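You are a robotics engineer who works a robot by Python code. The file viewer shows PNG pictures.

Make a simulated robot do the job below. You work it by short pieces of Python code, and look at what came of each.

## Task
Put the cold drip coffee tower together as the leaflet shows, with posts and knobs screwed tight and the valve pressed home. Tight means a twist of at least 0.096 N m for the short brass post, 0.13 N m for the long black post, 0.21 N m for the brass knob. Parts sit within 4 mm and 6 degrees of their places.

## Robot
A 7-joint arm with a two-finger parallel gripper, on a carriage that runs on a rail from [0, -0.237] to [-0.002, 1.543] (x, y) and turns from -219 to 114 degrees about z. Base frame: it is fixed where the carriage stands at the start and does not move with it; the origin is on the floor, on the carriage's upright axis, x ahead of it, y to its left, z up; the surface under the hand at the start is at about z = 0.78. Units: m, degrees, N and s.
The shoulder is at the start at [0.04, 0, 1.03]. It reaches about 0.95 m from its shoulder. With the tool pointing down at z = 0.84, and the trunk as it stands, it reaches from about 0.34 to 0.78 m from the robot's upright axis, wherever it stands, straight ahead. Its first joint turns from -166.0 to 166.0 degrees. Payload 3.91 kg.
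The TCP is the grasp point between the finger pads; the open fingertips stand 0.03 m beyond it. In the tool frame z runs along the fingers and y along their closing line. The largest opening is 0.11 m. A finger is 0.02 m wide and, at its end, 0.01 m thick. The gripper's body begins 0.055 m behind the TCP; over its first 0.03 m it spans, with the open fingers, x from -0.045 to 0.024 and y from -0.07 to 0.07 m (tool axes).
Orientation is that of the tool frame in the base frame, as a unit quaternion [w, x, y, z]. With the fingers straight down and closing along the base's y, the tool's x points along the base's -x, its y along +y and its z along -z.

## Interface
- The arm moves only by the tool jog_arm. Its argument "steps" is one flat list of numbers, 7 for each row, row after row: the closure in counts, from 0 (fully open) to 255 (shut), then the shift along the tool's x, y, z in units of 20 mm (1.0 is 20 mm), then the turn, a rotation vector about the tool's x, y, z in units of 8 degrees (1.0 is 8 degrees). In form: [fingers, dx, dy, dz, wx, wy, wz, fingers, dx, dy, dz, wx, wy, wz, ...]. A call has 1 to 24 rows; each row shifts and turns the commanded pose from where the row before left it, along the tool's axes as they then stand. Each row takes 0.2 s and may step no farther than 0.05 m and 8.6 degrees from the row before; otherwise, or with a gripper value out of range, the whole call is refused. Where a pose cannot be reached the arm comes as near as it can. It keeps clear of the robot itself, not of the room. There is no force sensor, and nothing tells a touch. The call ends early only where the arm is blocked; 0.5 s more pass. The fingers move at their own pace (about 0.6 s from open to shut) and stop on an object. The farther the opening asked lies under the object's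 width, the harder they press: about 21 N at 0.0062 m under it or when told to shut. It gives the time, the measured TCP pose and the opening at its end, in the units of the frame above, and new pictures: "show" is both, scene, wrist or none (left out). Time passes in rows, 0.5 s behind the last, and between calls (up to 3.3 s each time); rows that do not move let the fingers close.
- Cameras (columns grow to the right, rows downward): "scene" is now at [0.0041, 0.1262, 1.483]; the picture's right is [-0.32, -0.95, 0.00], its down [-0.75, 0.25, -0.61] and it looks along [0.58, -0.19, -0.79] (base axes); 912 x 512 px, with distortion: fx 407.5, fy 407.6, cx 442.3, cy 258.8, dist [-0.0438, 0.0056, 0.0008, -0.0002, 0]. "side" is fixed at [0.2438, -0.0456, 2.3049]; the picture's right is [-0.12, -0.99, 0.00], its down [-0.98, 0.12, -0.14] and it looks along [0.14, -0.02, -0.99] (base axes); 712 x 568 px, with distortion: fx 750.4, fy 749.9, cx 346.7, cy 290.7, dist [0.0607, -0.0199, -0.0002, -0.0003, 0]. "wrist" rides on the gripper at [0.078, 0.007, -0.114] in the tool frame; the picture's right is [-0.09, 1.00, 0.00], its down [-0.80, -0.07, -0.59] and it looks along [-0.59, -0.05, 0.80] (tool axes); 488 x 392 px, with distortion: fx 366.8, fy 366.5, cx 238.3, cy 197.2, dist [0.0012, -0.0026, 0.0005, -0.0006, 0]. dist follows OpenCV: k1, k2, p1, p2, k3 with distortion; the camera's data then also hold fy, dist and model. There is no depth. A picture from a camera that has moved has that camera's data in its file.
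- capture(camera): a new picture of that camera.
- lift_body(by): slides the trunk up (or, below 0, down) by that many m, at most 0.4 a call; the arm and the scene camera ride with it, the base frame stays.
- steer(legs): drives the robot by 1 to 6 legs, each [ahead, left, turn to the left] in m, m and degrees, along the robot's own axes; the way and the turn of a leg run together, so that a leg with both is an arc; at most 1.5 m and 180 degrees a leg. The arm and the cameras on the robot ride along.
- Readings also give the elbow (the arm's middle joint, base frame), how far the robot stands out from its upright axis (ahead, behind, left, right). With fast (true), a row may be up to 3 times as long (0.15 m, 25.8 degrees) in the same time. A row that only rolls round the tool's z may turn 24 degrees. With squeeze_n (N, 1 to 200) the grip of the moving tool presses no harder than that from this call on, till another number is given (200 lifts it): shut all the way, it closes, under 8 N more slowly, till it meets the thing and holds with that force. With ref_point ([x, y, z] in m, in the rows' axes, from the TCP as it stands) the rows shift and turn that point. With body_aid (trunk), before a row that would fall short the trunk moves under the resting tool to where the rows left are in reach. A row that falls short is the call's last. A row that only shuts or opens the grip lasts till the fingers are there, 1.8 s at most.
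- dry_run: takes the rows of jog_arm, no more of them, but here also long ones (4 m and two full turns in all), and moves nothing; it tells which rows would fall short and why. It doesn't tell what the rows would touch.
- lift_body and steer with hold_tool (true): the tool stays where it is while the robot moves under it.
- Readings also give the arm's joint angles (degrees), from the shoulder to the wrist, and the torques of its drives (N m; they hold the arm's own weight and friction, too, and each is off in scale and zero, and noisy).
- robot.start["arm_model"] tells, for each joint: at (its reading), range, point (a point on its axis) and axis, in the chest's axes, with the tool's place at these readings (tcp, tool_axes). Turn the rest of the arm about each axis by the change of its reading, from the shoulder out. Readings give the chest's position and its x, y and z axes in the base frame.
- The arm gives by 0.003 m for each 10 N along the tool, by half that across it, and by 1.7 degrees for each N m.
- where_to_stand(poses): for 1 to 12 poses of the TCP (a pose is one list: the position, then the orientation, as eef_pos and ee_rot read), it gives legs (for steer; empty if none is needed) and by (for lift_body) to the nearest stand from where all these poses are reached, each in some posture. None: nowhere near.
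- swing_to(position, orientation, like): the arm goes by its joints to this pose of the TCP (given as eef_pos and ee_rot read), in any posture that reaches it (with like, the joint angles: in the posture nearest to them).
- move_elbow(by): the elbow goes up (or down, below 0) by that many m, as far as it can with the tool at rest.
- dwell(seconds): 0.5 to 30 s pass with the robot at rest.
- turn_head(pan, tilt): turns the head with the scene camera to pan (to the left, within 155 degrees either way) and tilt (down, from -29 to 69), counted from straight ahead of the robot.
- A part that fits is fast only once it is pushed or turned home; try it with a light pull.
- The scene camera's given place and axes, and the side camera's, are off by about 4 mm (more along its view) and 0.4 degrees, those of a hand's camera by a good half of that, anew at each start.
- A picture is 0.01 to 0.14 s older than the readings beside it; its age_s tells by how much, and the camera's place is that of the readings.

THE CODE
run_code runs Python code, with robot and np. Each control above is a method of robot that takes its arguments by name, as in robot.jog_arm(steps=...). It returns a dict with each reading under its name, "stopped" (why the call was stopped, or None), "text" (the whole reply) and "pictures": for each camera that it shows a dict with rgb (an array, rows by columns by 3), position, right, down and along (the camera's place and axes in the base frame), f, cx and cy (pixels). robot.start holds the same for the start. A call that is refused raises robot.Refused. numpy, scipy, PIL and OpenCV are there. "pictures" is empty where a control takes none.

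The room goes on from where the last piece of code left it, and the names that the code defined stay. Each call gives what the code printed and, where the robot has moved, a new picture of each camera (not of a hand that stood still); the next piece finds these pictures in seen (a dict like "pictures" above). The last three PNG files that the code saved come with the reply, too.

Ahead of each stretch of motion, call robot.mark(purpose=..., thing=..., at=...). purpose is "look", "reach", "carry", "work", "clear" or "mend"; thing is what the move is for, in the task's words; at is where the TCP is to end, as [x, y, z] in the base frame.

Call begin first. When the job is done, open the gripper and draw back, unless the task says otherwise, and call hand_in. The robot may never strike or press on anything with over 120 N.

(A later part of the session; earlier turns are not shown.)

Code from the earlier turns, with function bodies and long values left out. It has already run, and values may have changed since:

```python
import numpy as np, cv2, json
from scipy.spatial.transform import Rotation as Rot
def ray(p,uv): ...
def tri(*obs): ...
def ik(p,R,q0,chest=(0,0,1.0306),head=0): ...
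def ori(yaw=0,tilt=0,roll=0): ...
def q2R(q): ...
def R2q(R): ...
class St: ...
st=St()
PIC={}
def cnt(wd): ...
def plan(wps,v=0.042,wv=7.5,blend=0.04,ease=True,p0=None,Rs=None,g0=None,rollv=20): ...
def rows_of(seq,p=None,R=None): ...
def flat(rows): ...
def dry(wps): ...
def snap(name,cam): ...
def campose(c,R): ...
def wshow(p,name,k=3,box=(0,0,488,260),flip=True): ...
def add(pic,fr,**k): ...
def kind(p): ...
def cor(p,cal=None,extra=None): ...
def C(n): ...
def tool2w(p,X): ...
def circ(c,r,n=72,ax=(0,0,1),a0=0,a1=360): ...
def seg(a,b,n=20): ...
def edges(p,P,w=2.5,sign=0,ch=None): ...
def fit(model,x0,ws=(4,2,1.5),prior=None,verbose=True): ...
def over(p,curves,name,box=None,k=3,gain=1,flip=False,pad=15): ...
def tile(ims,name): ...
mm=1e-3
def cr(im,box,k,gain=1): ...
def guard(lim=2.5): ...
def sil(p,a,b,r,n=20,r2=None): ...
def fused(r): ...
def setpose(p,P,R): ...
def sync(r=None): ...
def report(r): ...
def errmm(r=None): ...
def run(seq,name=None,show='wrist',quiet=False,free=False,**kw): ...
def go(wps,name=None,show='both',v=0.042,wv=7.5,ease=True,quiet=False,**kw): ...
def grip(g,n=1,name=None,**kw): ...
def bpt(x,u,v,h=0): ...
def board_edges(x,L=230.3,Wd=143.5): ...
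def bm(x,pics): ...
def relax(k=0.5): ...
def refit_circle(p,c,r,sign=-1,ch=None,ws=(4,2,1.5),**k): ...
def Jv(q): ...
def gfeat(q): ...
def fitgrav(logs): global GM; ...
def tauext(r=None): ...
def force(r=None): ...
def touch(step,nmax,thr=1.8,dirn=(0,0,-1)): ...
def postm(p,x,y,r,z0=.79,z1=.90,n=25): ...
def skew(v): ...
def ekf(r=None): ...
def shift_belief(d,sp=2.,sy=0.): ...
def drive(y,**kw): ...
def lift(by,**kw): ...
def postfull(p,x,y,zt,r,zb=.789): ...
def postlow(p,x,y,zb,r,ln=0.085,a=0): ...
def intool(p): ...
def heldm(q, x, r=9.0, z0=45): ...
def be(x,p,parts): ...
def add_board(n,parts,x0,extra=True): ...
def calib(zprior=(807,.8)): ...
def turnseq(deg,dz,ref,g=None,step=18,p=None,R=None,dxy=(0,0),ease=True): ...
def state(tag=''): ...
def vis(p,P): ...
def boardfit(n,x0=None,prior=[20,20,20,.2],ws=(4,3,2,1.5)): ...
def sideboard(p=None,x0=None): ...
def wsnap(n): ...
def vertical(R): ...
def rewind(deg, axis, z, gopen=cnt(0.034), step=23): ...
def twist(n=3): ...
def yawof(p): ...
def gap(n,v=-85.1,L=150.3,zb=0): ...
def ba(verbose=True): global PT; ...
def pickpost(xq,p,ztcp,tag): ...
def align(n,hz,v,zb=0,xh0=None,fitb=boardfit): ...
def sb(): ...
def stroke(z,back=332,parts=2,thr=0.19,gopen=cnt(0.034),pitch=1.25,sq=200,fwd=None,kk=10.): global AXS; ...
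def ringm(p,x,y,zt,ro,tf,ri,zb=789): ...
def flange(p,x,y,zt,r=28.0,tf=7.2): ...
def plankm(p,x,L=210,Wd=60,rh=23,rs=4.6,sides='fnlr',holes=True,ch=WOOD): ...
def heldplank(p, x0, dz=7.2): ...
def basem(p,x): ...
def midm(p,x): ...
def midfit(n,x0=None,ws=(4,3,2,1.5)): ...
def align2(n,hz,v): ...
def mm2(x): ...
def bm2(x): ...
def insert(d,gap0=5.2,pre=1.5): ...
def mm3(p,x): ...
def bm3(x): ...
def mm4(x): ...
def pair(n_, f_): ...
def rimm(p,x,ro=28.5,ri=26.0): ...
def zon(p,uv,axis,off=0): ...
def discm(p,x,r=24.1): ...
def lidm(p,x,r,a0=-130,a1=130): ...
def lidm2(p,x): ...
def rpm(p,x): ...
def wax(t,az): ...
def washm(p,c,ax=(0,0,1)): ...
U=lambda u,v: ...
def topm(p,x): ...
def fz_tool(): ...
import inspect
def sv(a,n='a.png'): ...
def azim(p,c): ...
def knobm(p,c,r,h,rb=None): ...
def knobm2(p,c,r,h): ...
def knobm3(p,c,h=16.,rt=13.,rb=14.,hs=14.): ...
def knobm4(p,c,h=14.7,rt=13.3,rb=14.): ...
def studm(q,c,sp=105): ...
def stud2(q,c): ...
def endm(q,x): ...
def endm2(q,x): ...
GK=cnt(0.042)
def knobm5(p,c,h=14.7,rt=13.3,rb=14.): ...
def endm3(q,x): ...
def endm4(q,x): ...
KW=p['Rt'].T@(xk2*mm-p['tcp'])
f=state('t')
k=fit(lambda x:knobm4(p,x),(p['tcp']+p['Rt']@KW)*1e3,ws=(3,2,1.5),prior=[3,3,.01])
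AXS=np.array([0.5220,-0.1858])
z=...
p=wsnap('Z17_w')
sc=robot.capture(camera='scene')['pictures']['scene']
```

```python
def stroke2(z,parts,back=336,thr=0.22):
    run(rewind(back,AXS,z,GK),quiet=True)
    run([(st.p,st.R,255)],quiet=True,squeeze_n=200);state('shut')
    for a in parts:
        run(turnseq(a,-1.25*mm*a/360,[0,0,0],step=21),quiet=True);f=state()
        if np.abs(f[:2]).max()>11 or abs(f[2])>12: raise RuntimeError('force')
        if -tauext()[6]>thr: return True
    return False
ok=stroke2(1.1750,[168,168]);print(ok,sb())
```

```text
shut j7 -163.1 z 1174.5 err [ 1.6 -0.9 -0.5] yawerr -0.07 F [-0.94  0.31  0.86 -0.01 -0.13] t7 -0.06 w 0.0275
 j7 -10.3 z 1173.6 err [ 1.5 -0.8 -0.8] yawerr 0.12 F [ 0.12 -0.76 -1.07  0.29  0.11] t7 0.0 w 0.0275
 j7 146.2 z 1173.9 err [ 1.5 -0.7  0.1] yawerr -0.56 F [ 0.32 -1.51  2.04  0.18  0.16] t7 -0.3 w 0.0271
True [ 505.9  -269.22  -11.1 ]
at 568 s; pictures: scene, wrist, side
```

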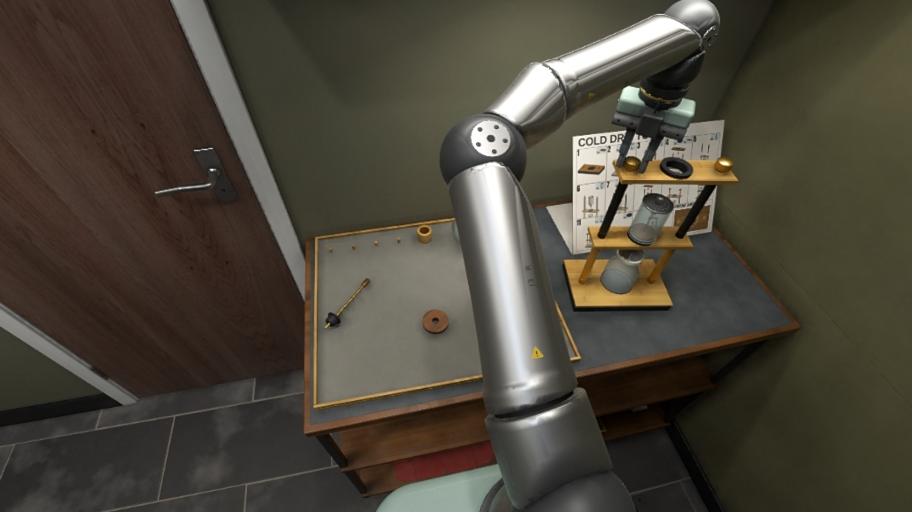

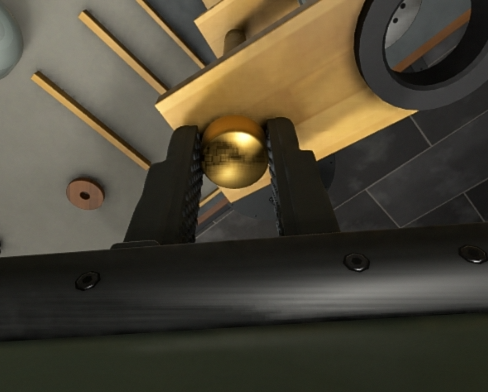

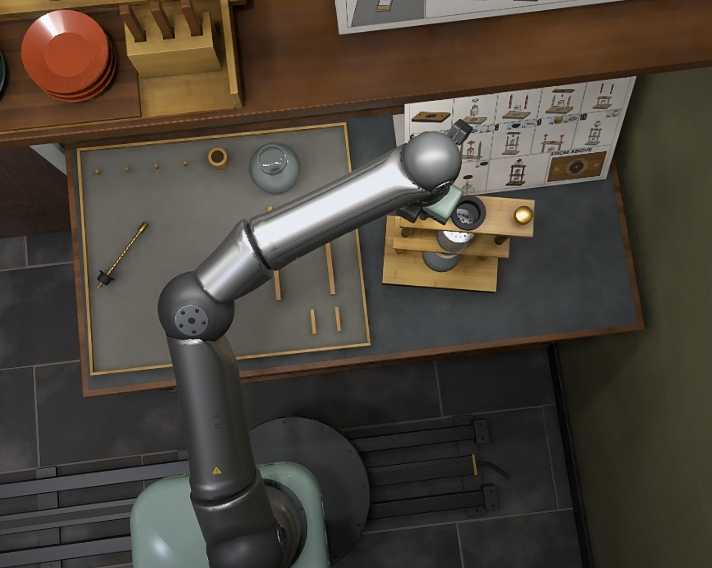

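```python
run(turnseq(22,0,[0,0,0],step=11,ease=False),quiet=True);state('end');print(sb())
p=wsnap('Z18_w')
sc=robot.capture(camera='scene')['pictures']['scene'];sd=robot.capture(camera='side')['pictures']['side']
PIC['A0_s']=sc;PIC['A0_d']=sd
q=C('Z15_w');sv(np.hstack([cr(q,(50,115,145,210),7,1.3),cr(C('Z7_w'),(0,0,95,95),7,1.3)]),'a.png')
q=PIC['Y8_s'];sv(np.hstack([cr(q,(442,195,502,255),11,1.2),cr(sd,(245,135,305,195),11,1.2)]),'b.png')
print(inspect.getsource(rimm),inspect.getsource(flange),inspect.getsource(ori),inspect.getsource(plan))
```

```text
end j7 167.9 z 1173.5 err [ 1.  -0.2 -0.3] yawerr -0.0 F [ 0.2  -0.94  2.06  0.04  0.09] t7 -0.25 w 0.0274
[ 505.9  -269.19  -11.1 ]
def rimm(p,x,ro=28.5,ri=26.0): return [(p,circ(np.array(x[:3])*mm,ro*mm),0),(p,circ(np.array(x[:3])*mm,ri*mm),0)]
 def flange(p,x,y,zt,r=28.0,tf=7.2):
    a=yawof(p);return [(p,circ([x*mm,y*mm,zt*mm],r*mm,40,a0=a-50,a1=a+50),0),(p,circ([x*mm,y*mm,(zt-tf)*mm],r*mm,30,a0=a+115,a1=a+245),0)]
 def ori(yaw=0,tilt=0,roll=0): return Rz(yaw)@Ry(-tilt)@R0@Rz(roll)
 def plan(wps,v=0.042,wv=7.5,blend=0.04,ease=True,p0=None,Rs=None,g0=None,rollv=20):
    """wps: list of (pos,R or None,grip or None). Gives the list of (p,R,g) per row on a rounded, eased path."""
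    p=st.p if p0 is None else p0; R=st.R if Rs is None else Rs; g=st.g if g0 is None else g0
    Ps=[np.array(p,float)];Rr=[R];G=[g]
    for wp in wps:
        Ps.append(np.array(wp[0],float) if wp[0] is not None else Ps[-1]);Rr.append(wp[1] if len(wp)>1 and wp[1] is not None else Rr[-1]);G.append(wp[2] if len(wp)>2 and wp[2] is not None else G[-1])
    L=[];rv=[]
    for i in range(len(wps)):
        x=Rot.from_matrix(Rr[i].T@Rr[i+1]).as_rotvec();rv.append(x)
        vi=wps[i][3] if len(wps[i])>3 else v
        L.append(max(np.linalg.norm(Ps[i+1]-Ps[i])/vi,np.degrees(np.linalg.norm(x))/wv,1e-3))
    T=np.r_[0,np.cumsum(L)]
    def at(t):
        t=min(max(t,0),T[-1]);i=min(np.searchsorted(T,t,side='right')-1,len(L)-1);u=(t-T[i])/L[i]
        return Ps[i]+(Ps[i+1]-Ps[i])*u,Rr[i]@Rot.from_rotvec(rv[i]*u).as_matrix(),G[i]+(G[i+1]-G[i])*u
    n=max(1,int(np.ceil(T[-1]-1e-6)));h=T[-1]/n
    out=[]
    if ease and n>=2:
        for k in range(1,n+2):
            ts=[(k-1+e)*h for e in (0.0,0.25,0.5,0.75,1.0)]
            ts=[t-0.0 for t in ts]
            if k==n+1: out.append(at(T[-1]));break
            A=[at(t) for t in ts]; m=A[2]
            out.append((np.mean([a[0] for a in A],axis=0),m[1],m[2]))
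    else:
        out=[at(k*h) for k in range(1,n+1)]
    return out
at 569 s; pictures: scene, wrist, side, a.png, b.png
```

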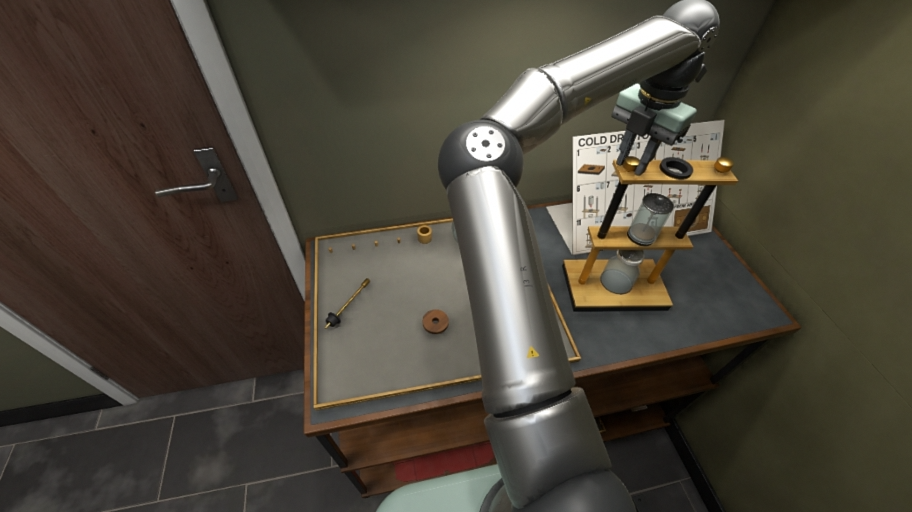

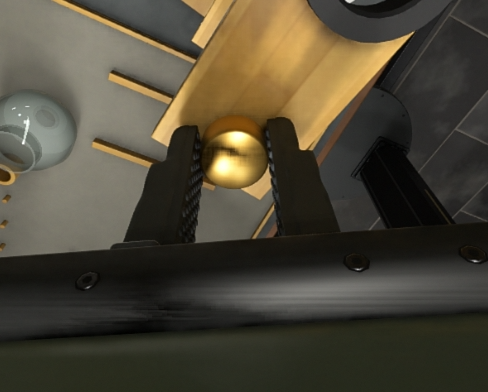

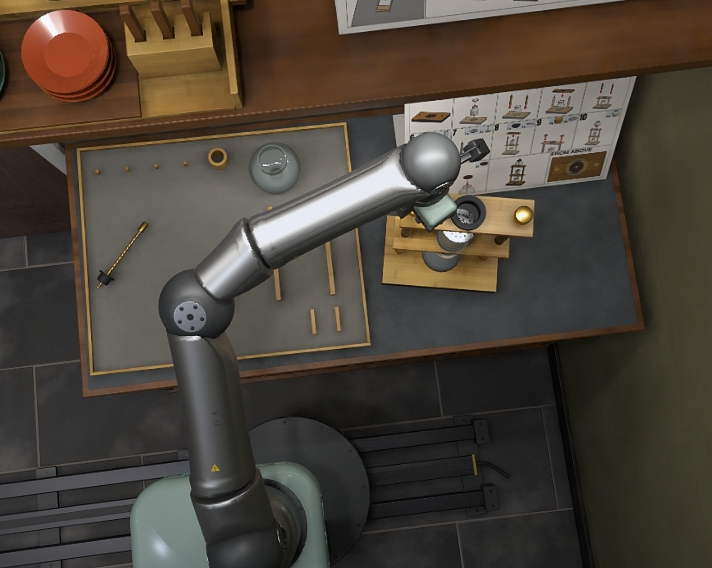

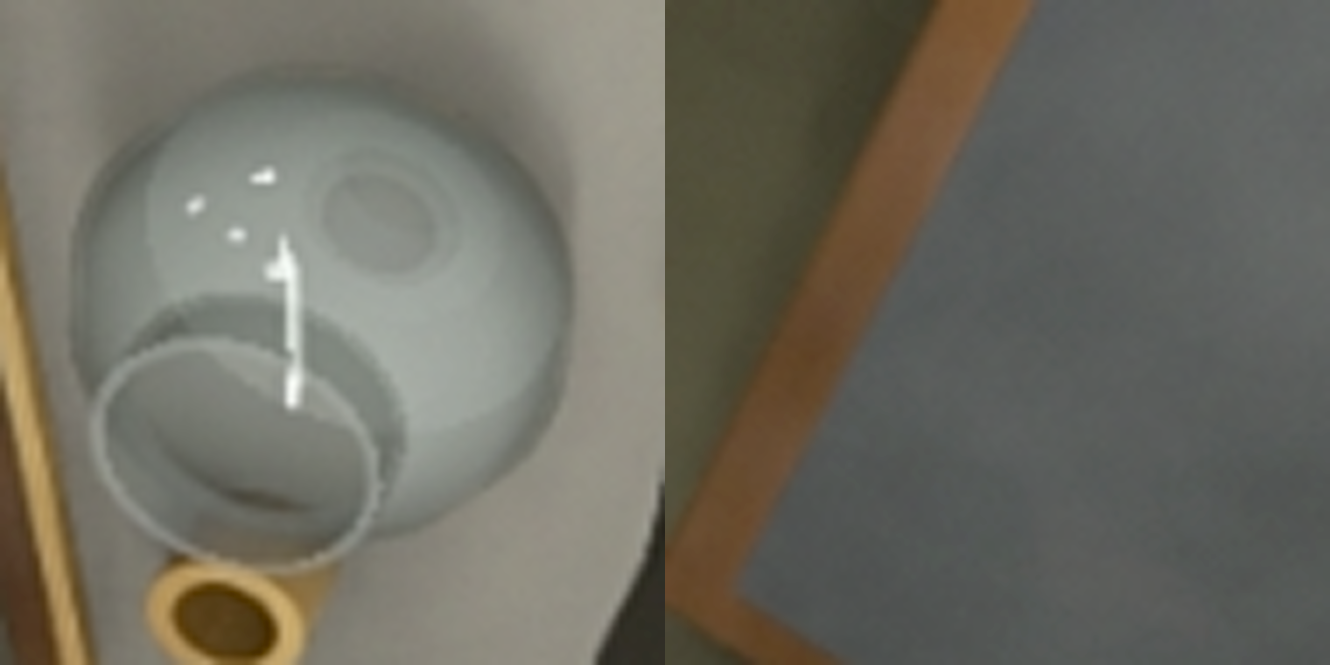

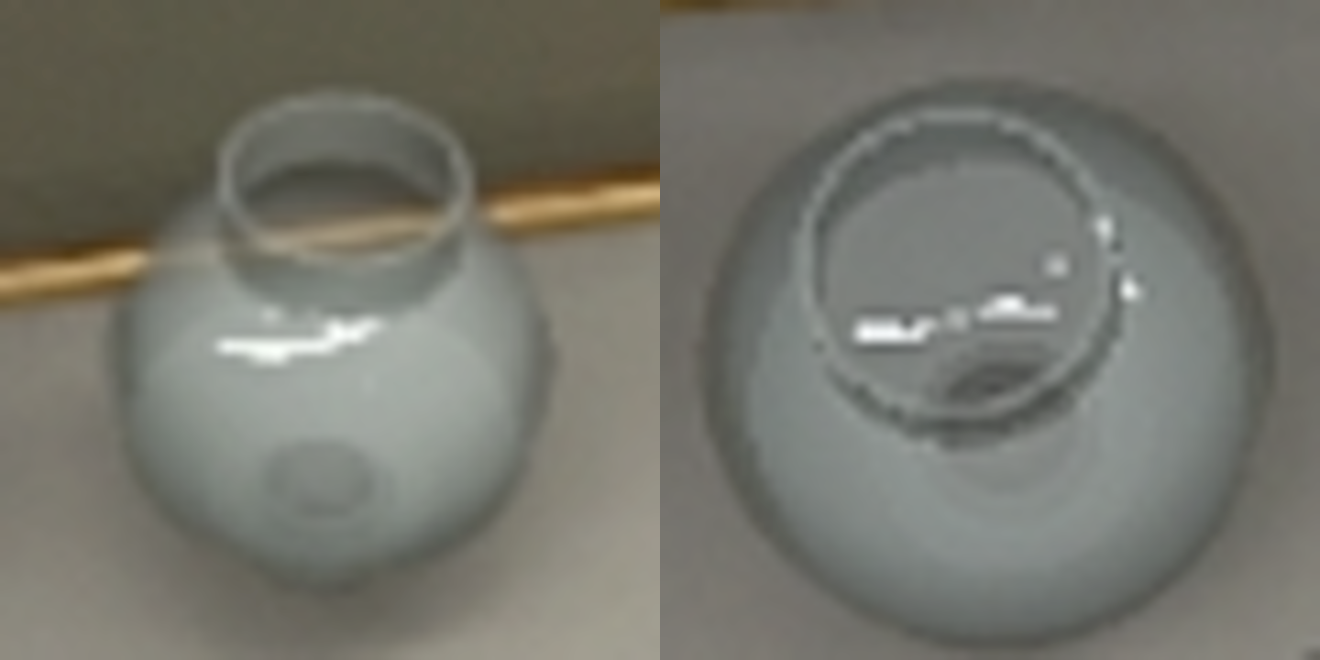

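```python
def sph(p,c,R,a0=0,a1=360,n=60):
    c=np.array(c)*mm;o=p['position']-c;d=np.linalg.norm(o);u=o/d;R=R*mm
    e1=np.array([0,0,1.])-u*u[2];e1/=np.linalg.norm(e1);e2=np.cross(u,e1)
    t=np.radians(np.linspace(a0,a1,n));return c+u*R*R/d+R*np.sqrt(1-(R/d)**2)*(np.outer(np.cos(t),e1)+np.outer(np.sin(t),e2))
PS=[C('Z15_w'),C('Z3_w'),C('Y5_w'),C('Y8_s'),C('A0_d')]
def ridge(p,c,r,w=1.2): return [(p,circ(np.array(c)*mm,(r+w)*mm,50),-1),(p,circ(np.array(c)*mm,(r-w)*mm,50),1)]
q=PS[0];uv0=(50+237/7,115+452/7);uv1=(442+346/11,195+178/11);uv2=(245+(962-660)/11,135+262/11)
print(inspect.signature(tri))
def tri_(L):
    A=0;b=0
    for q,uv in L:
        d=ray(q,uv);d=d/np.linalg.norm(d);M=np.eye(3)-np.outer(d,d);A=A+M;b=b+M@q['position']
    return np.linalg.solve(A,b)
c=tri_([(PS[0],uv0),(PS[3],uv1),(PS[4],uv2)])*1e3;print(c)
xr=fit(lambda x:sum([ridge(q,x[:3],x[3]) for q in (PS[0],PS[3],PS[4])],[]),np.r_[c,26.5],ws=(2,1.5))
xsph=fit(lambda x:[(q,sph(q,x[:3],x[3],55,140),0) for q in (PS[0],PS[3],PS[4])]+[(q,sph(q,x[:3],x[3],220,305),0) for q in (PS[0],PS[3],PS[4])]+[(q,sph(q,x[:3],x[3],140,220),0) for q in (PS[0],PS[4])],[xr[0],xr[1],855,52],ws=(3,2,1.5))
def gl(q): return [circ(xr[:3]*mm,xr[3]*mm),sph(q,xsph[:3],xsph[3]),circ(np.r_[xr[:2],789]*mm,.0175),circ(np.r_[xr[:2],xr[2]-16]*mm,.028)]
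over(PS[0],gl(PS[0]),'a.png',(50,115,145,210),9,1.3);over(PS[3],gl(PS[3]),'b.png',(442,195,502,255),14,1.2)
```

```text
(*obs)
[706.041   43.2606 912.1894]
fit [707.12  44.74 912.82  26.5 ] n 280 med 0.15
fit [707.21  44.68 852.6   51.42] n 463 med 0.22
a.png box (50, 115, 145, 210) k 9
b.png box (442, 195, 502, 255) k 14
at 569 s; pictures: a.png, b.png
```

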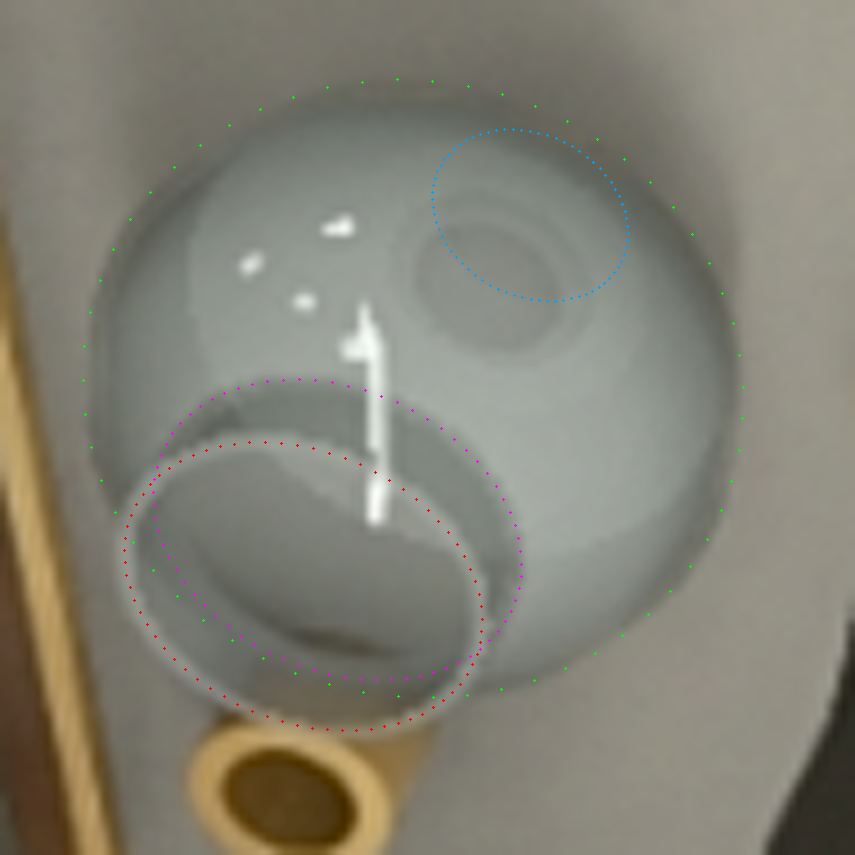

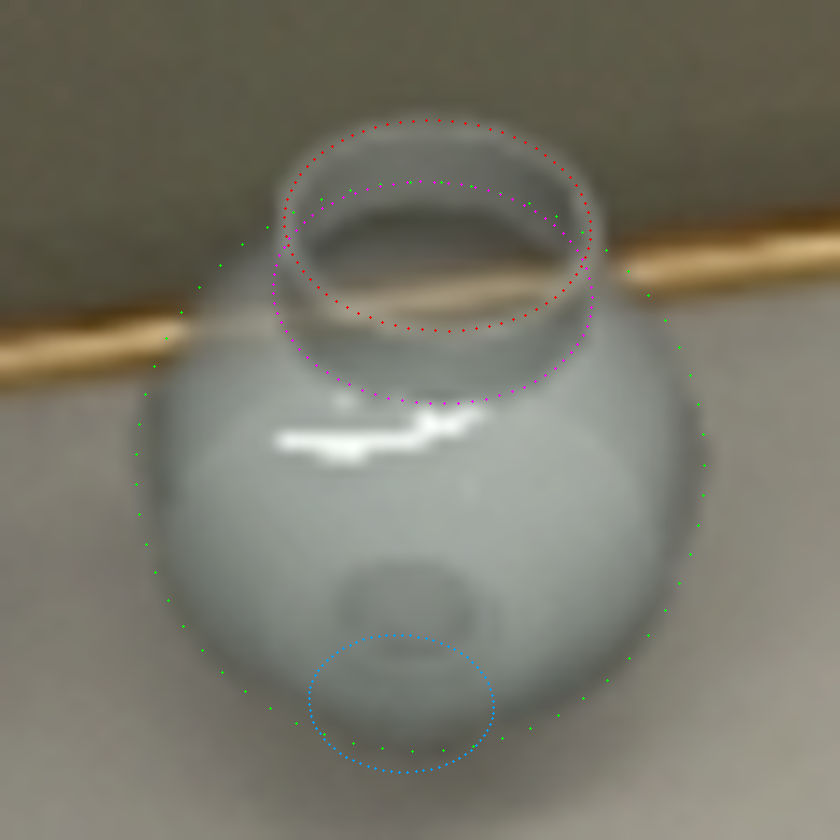

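```python
robot.mark(purpose='clear',thing='brass knob',at=[0.522,-0.186,1.21])
run([(st.p,st.R,cnt(0.044))],quiet=True)
go([(st.p+[0,0,0.034],None,None,0.017)],quiet=True);ekf()
p=wsnap('Z19_w');sv(cr(p,(150,30,330,170),5,1.5),'a.png')
GA=np.array([707.1,44.7]);yg=-7
def ud(yaw): return np.array([np.cos(np.radians(yaw)),np.sin(np.radians(yaw)),0])
pg=np.r_[GA,929.5]*mm-8*mm*ud(yg)
wps=[(np.array([0.55,-0.10,1.215]),ori(-45,8,180),None),(np.array([0.66,0.02,1.09]),ori(-15,25,180),cnt(0.076)),(pg+[0,0,0.06],ori(yg,30,180),None,0.03)]
print(np.degrees(np.arctan2(-st.R[1,0],-st.R[0,0])))
seq=plan(wps);print(len(seq))
q0=st.last['joint angles']
ch=st.last['chest position']
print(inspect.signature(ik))
wp2=wps+[(pg,),(pg+[0,0,.03],),(np.array([0.60,0.0,1.14]),ori(-13,30,180)),(np.array([0.47,-0.10,1.315]),ori(-26,30,180)),(np.array([0.48,-0.22,1.318]),ori(-36,30,180)),(np.array([0.499,-0.264,1.274]),ori(-38,30,180))]
r=robot.dry_run(steps=flat(rows_of([(np.array(w[0]),w[1] if len(w)>1 else ori(yg,30,180),st.g) for w in wp2])));print(r['text'])
```

```text
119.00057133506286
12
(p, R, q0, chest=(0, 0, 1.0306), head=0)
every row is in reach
at 571 s; pictures: scene, wrist, side, a.png
```

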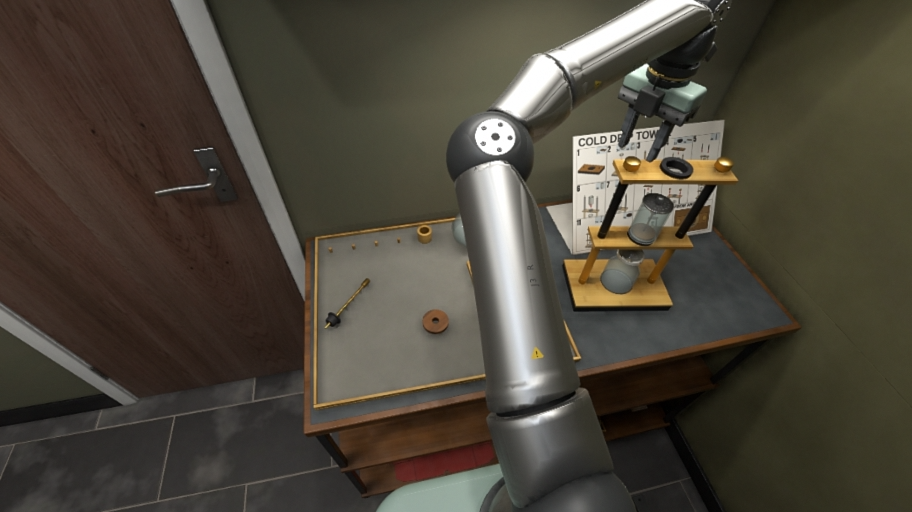

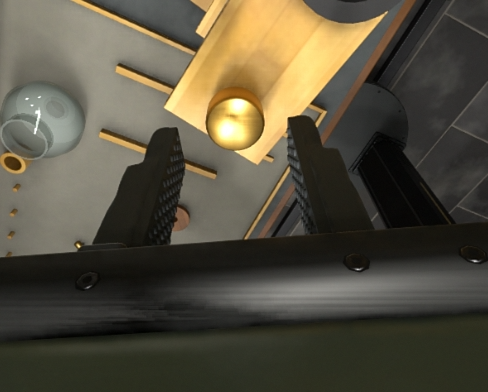

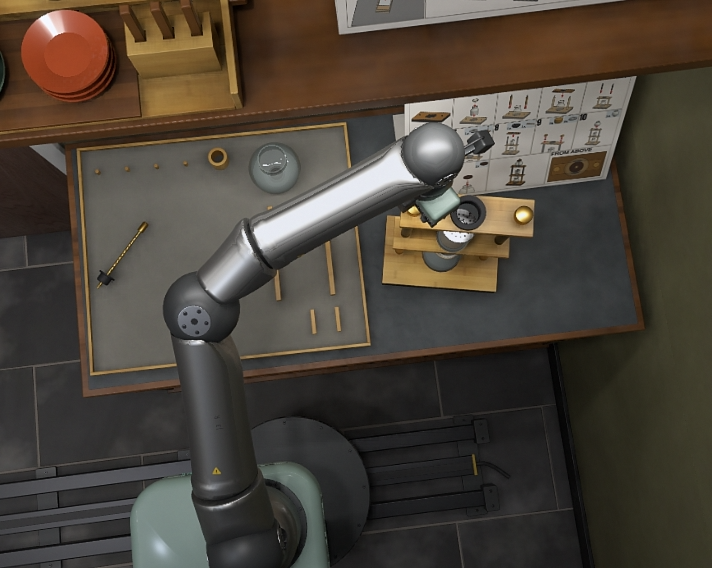

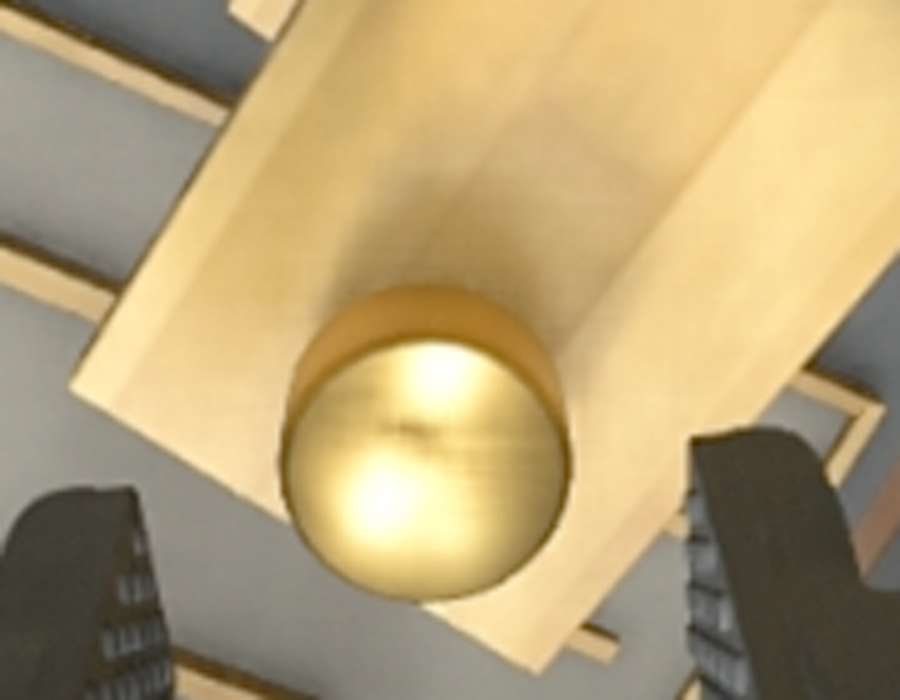

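```python
robot.mark(purpose='reach',thing='globe',at=list(np.round(pg,3)))
go(wps);ekf();p=wsnap('A1_w')
xr1=fit(lambda x:ridge(p,np.r_[x[:2],912.8],x[2]),np.r_[GA,26.5],ws=(3,1.5))
def gl(q,c): return [circ(np.r_[c,912.8]*mm,.0265),sph(q,np.r_[c,852.6],51.4),circ(np.r_[c,789]*mm,.0175),circ(np.r_[c,806]*mm,.013)]
over(p,gl(p,xr1[:2]),'a.png',(130,20,350,240),4,1.3);print(p['position'],p['tcp'])
```

```text
t 573.6 pos [700.1  45.8 988.5] err [ 0.9  0.1 -1. ] rot [ 0.01 -0.01  0.08] w 0.0762 q [-37.3, 79.1, -83.3, 93.2, 103.7, 63.8, 125.3] tau [1.04, -20.12, -9.65, -2.22, 0.75, -0.52, -0.07]
fit [707.22  44.29  26.37] n 91 med 0.15
a.png box (130, 20, 350, 240) k 4
[0.7069 0.0371 1.1229] [0.7005 0.046  0.9888]
at 574 s; pictures: scene, wrist, side, a.png
```

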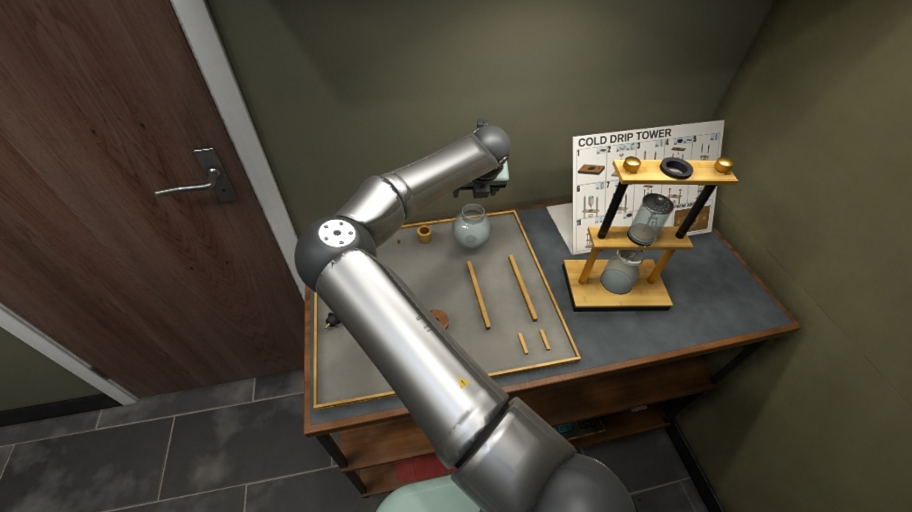

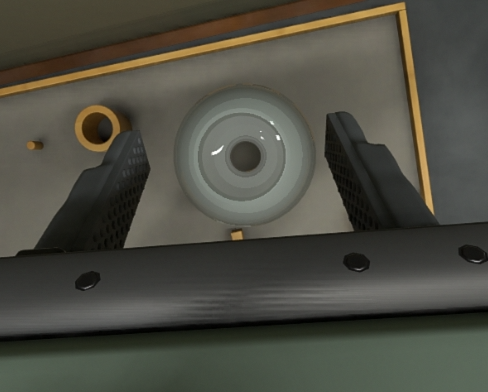

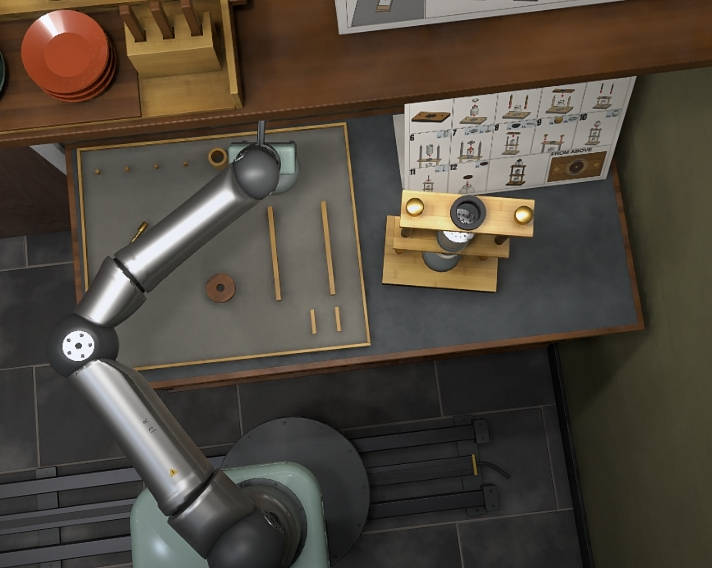

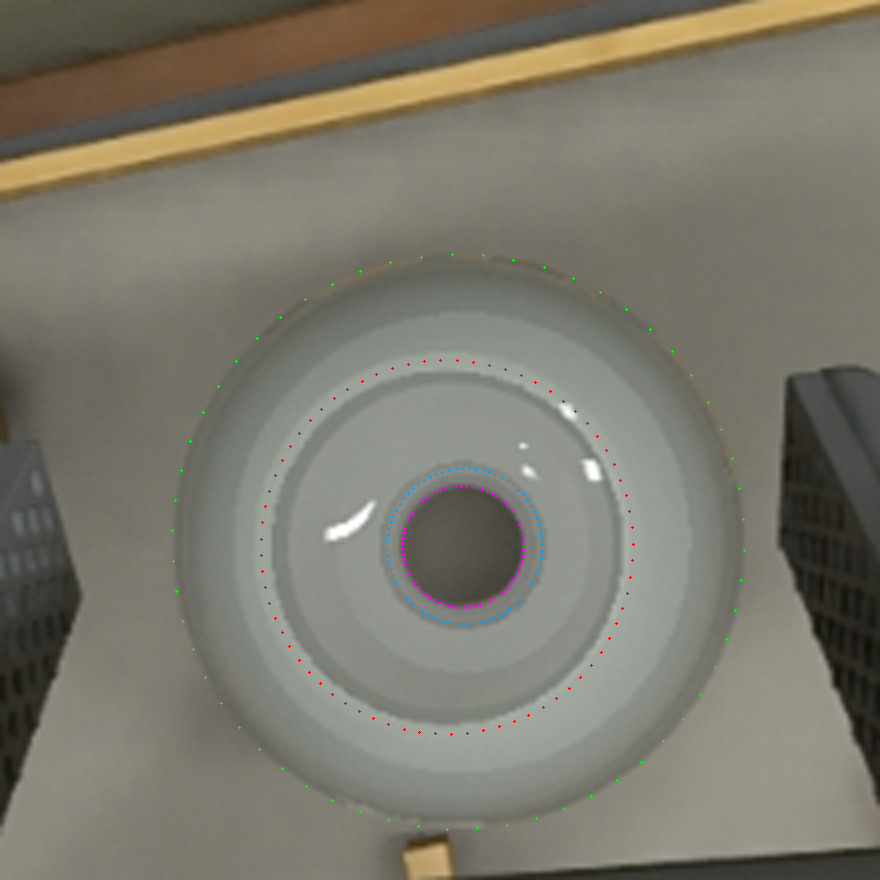

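```python
GA=xr1[:2].copy();pg=np.r_[GA,929.7]*mm-8*mm*ud(yg)
go([(pg+[0,0,0.02],None,None,0.022),(pg,None,None,0.012)],quiet=True);state('a');guard()
p=wsnap('A2_w')
def globem(q,x):
    c=x[:2];return [(q,circ(np.r_[c,912.8]*mm,.025,60),0),(q,circ(np.r_[c,806]*mm,.013,30),0)]
xg=fit(lambda x:globem(p,x),GA,ws=(3,1.5));print(p['tcp'],p['Rt'].T@(np.r_[xg,912.8]*mm-p['tcp'])*1e3)
over(p,gl(p,xg[:2]),'a.png',(130,20,350,240),4,1.3)
```

```text
a j7 122.6 z 930.4 err [0.3 0.  0.7] yawerr -0.04 F [-0.54  0.49 -0.49 -0.07  0.04] t7 -0.04 w 0.0762
fit [707.19  44.02] n 90 med 0.43
[0.7002 0.045  0.9305] [-2.7932  0.103  18.8691]
a.png box (130, 20, 350, 240) k 4
at 575 s; pictures: scene, wrist, side, a.png
```

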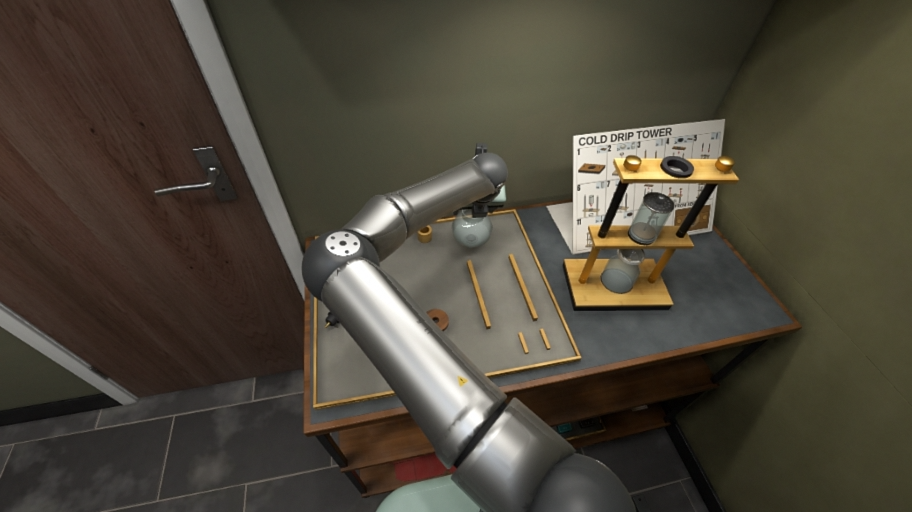

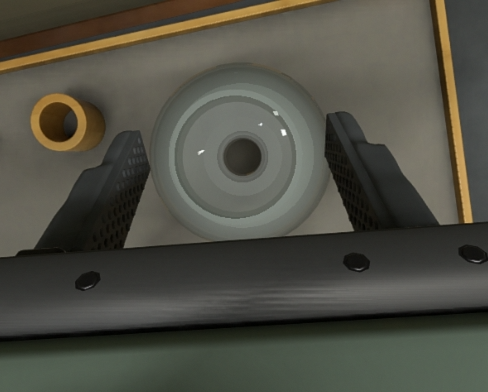

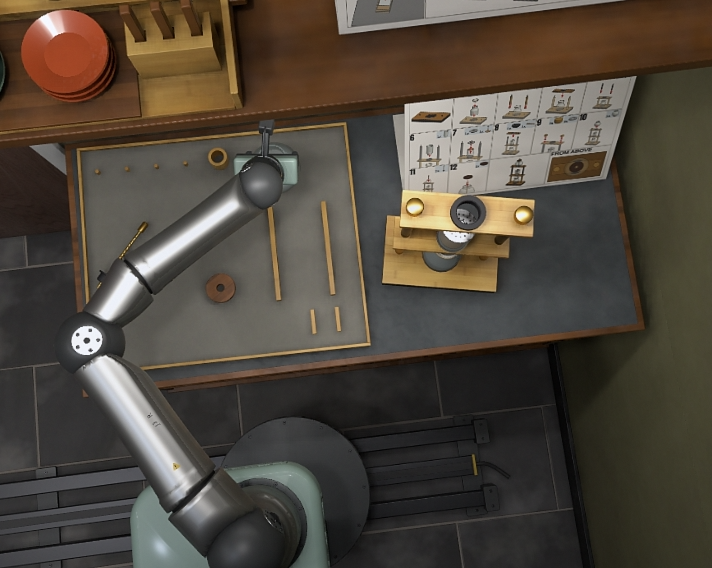

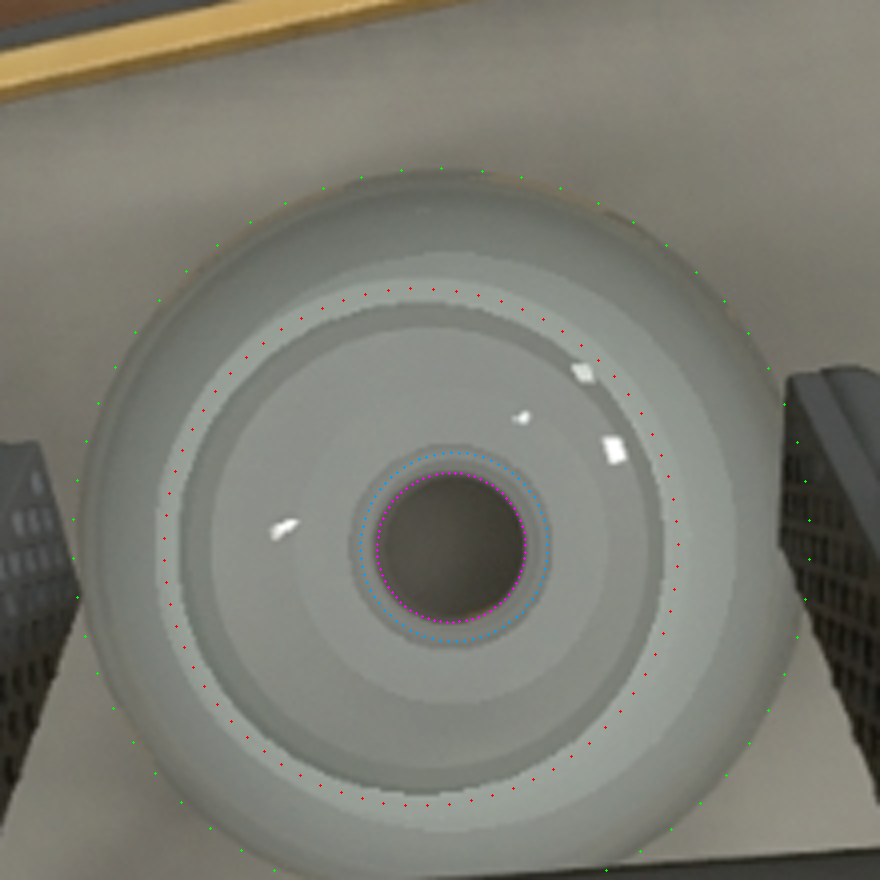

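```python
run([(st.p,st.R,255)],quiet=True,squeeze_n=17);state('shut')
assert 0.051<st.last['width']<0.058
p=wsnap('A3_w')
def globet(q,x,Rw=None):
    # x: rim centre (2) and bore centre (2) offsets in a frame that rides with the tool
    o=q['tcp'];M=q['Rt']@RG.T
    ax=M@np.array([0,0,1.]);c1=o+M@(np.r_[x[:2],ZR]*mm);c2=o+M@(np.r_[x[2:4],ZR-106.8]*mm)
    return [(q,circ(c1,.025,60,ax=ax),0),(q,circ(c2,.0128,30,ax=ax),0),(q,circ(c2,.0177,30,ax=ax),0)]
RG=p['Rt'].copy();ZR=912.8-p['tcp'][2]*1e3
d0=xg-p['tcp'][:2]*1e3
xt0=fit(lambda x:globet(p,x),np.r_[d0,d0],ws=(3,1.5))
robot.mark(purpose='carry',thing='globe',at=[0.499,-0.264,1.274])
wps=[(st.p+[0,0,.035],None,None,0.015),(np.array([0.60,0.0,1.14]),ori(-13,30,180),None,0.035),(np.array([0.47,-0.10,1.315]),ori(-26,30,180),None,0.035),(np.array([0.478,-0.21,1.32]),ori(-35,30,180),None,0.03),(np.array([0.499,-0.264,1.312]),ori(-38,30,180),None,0.02)]
go(wps);ekf();p=wsnap('A4_w')
xt=fit(lambda x:globet(p,x),xt0,ws=(3,1.5))
over(p,[m[1] for m in globet(p,xt)]+[circ([.5053,-.269,1.149],.028),circ([.5053,-.269,1.149],.0183)],'a.png',(130,40,350,260),4,1.2)
```

```text
shut j7 122.6 z 930.5 err [ 0.4 -0.1  0.8] yawerr -0.09 F [-0.19 -0.17 -1.01  0.07 -0.01] t7 -0.1 w 0.0555
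fit [ 6.96 -1.06  7.06 -0.77] n 120 med 0.26
t 581.4 pos [ 499.  -263.2 1313.1] err [-0.   0.8  1.1] rot [ 0.09 -0.2  -0.15] w 0.0555 q [-7.4, 52.7, -102.2, 80.3, 74.4, 83.4, 137.8] tau [-0.89, -17.12, -8.41, -5.1, 0.73, -0.84, -0.11]
fit [ 6.97 -1.04  7.35 -0.52] n 107 med 0.24
a.png box (130, 40, 350, 260) k 4
at 581 s; pictures: scene, wrist, side, a.png
```

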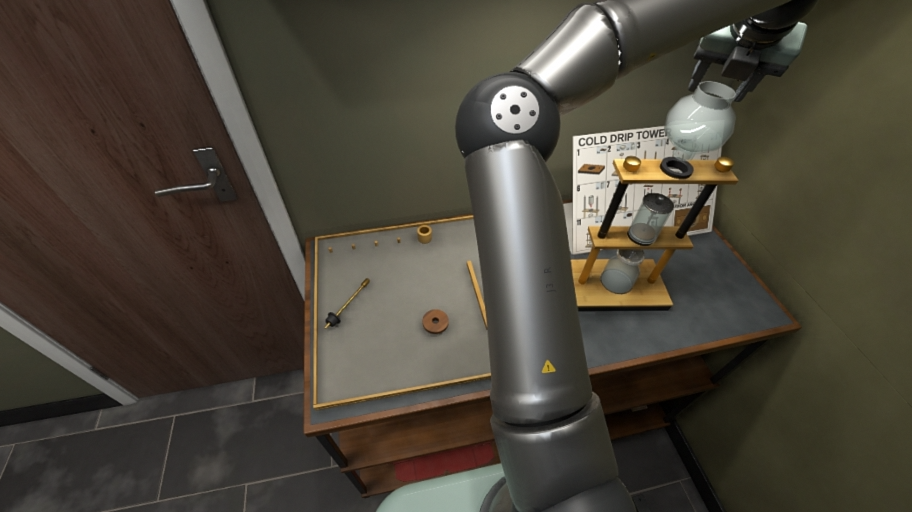

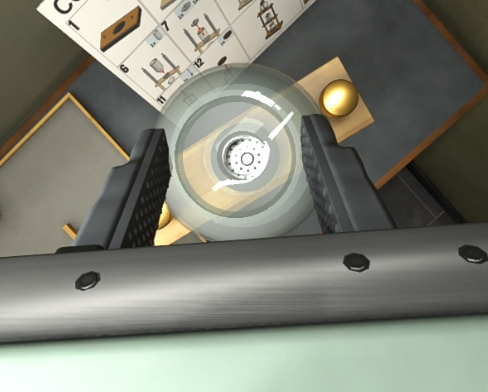

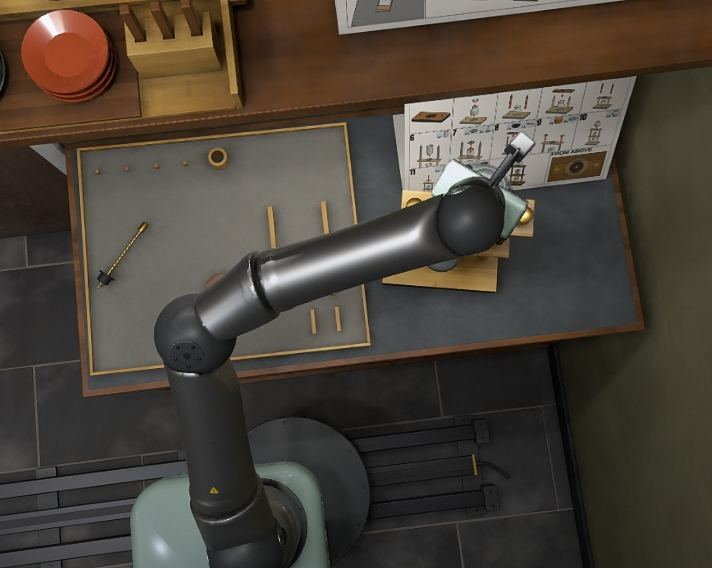

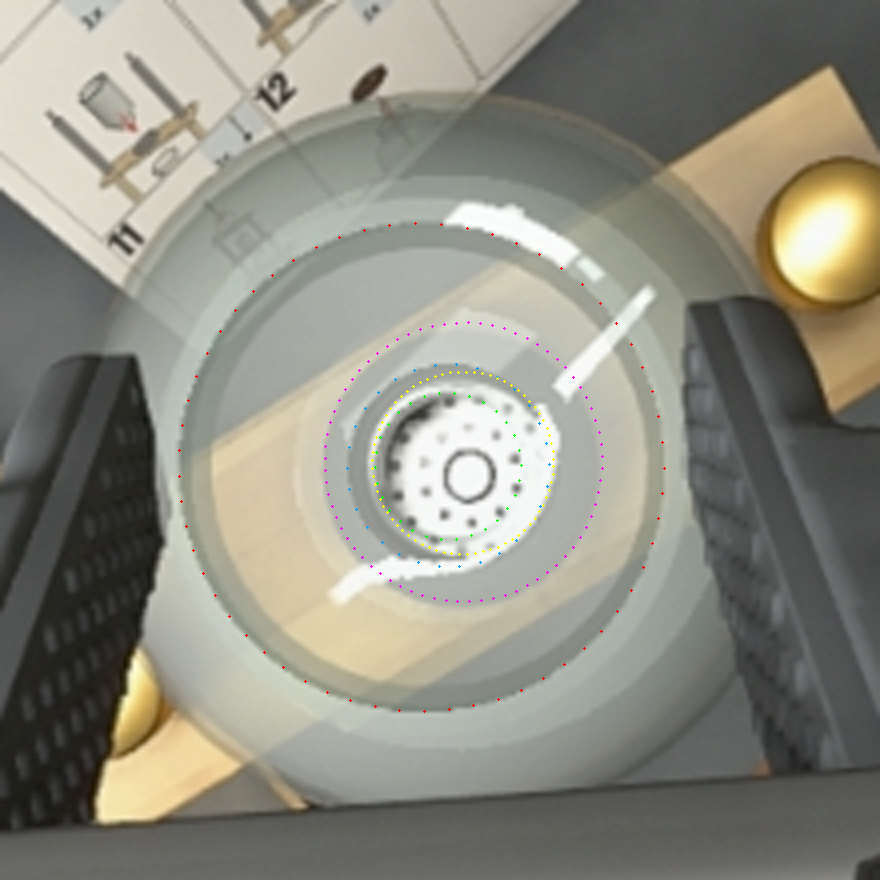

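```python
def ringm(q,x): return [(q,circ([x[0]*mm,x[1]*mm,1.1485],.028,72),0),(q,circ([x[0]*mm,x[1]*mm,1.142],.0183,40),0)]
xo=fit(lambda x:ringm(p,x)[:1],[503,-269],ws=(4,2,1.5))
xo2=fit(lambda x:[(p,circ([x[0]*mm,x[1]*mm,1.1485],x[2]*mm,72),1)],[503,-269,28],ws=(3,2,1.5))
M=p['Rt']@RG.T;sp=p['tcp']+M@(np.r_[xt[2:4],ZR-123.8]*mm);print('spout',sp*1e3,'tilt',np.degrees(Rot.from_matrix(M).as_rotvec()))
img=cr(p,(195,110,295,210),8,1.0);sv((img.astype(float)-110)*2.0,'b.png')
over(p,[m[1] for m in ringm(p,xo)]+[circ(sp,.0175)],'a.png',(195,110,295,210),8,1.1)
# right knob and board as a check
k=fit(lambda x:[(p,circ(np.r_[x,1157.5]*mm,.0136,40),0)],[488.4,-352],ws=(3,2,1.5))
```

```text
fit [ 504.75 -267.73] n 68 med 0.12
fit [ 504.74 -267.75   27.98] n 68 med 0.11
spout [ 506.0932 -267.4037 1171.6174] tilt [  0.1647  -0.1497 -31.174 ]
a.png box (195, 110, 295, 210) k 8
fit [ 488.06 -352.44] n 37 med 0.31
at 581 s; pictures: b.png, a.png
```

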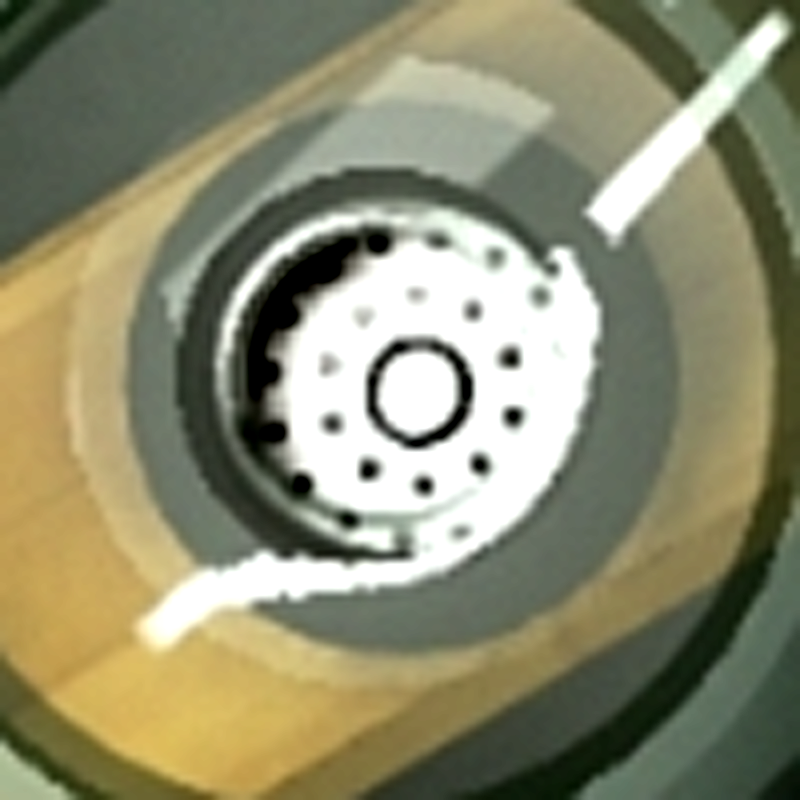

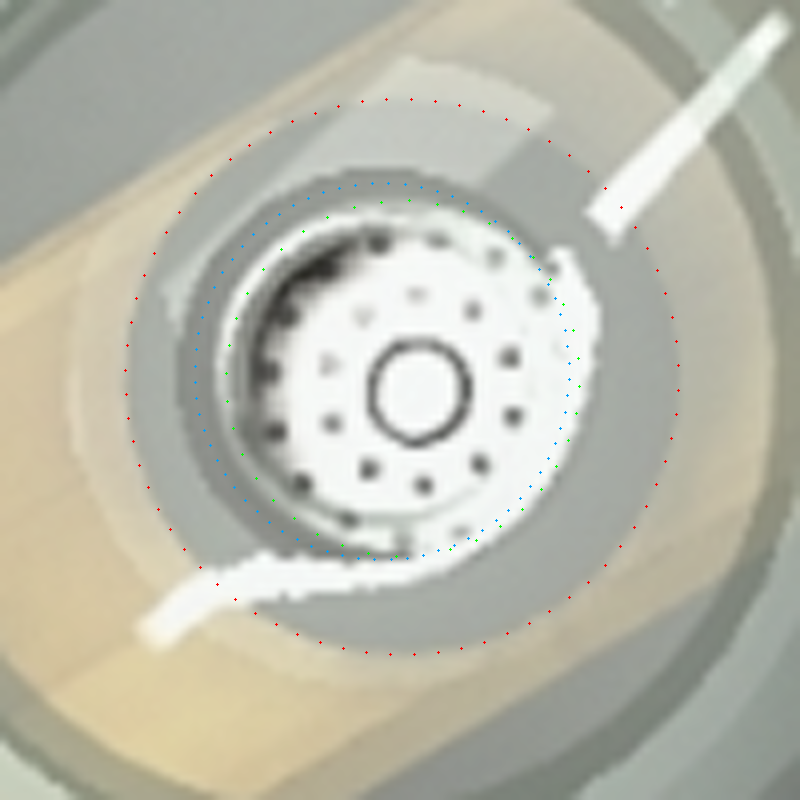

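```python
f0=state('free')
go([(st.p+np.r_[xo-sp[:2]*1e3,-19]*mm,)],v=0.01,quiet=True);f1=state('a')
p=wsnap('A5_w');xt=fit(lambda x:globet(p,x)[:1],xt,ws=(2,1.5),prior=[3,3,.01,.01])
xo=fit(lambda x:ringm(p,x)[:1],xo,ws=(3,2,1.5))
M=p['Rt']@RG.T;sp=p['tcp']+M@(np.r_[7.25,-0.6,ZR-123.8]*mm);print('spout',sp*1e3,xo)
over(p,[m[1] for m in ringm(p,xo)]+[circ(sp,.0175)],'a.png',(195,110,295,210),8,1.1)
```

```text
free j7 137.8 z 1313.1 err [0.  0.4 0.6] yawerr 0.22 F [ 1.18 -1.34 -1.51  0.47  0.43] t7 0.03 w 0.0555
a j7 136.1 z 1293.5 err [0.1 0.6 0. ] yawerr 0.21 F [ 0.41 -0.66 -2.9   0.14  0.18] t7 -0.06 w 0.0555
fit [ 6.95 -1.03  7.35 -0.52] n 62 med 0.13
fit [ 504.46 -268.15] n 67 med 0.14
spout [ 504.7456 -267.777  1152.0679] [ 504.458 -268.147]
a.png box (195, 110, 295, 210) k 8
at 582 s; pictures: scene, wrist, side, a.png
```

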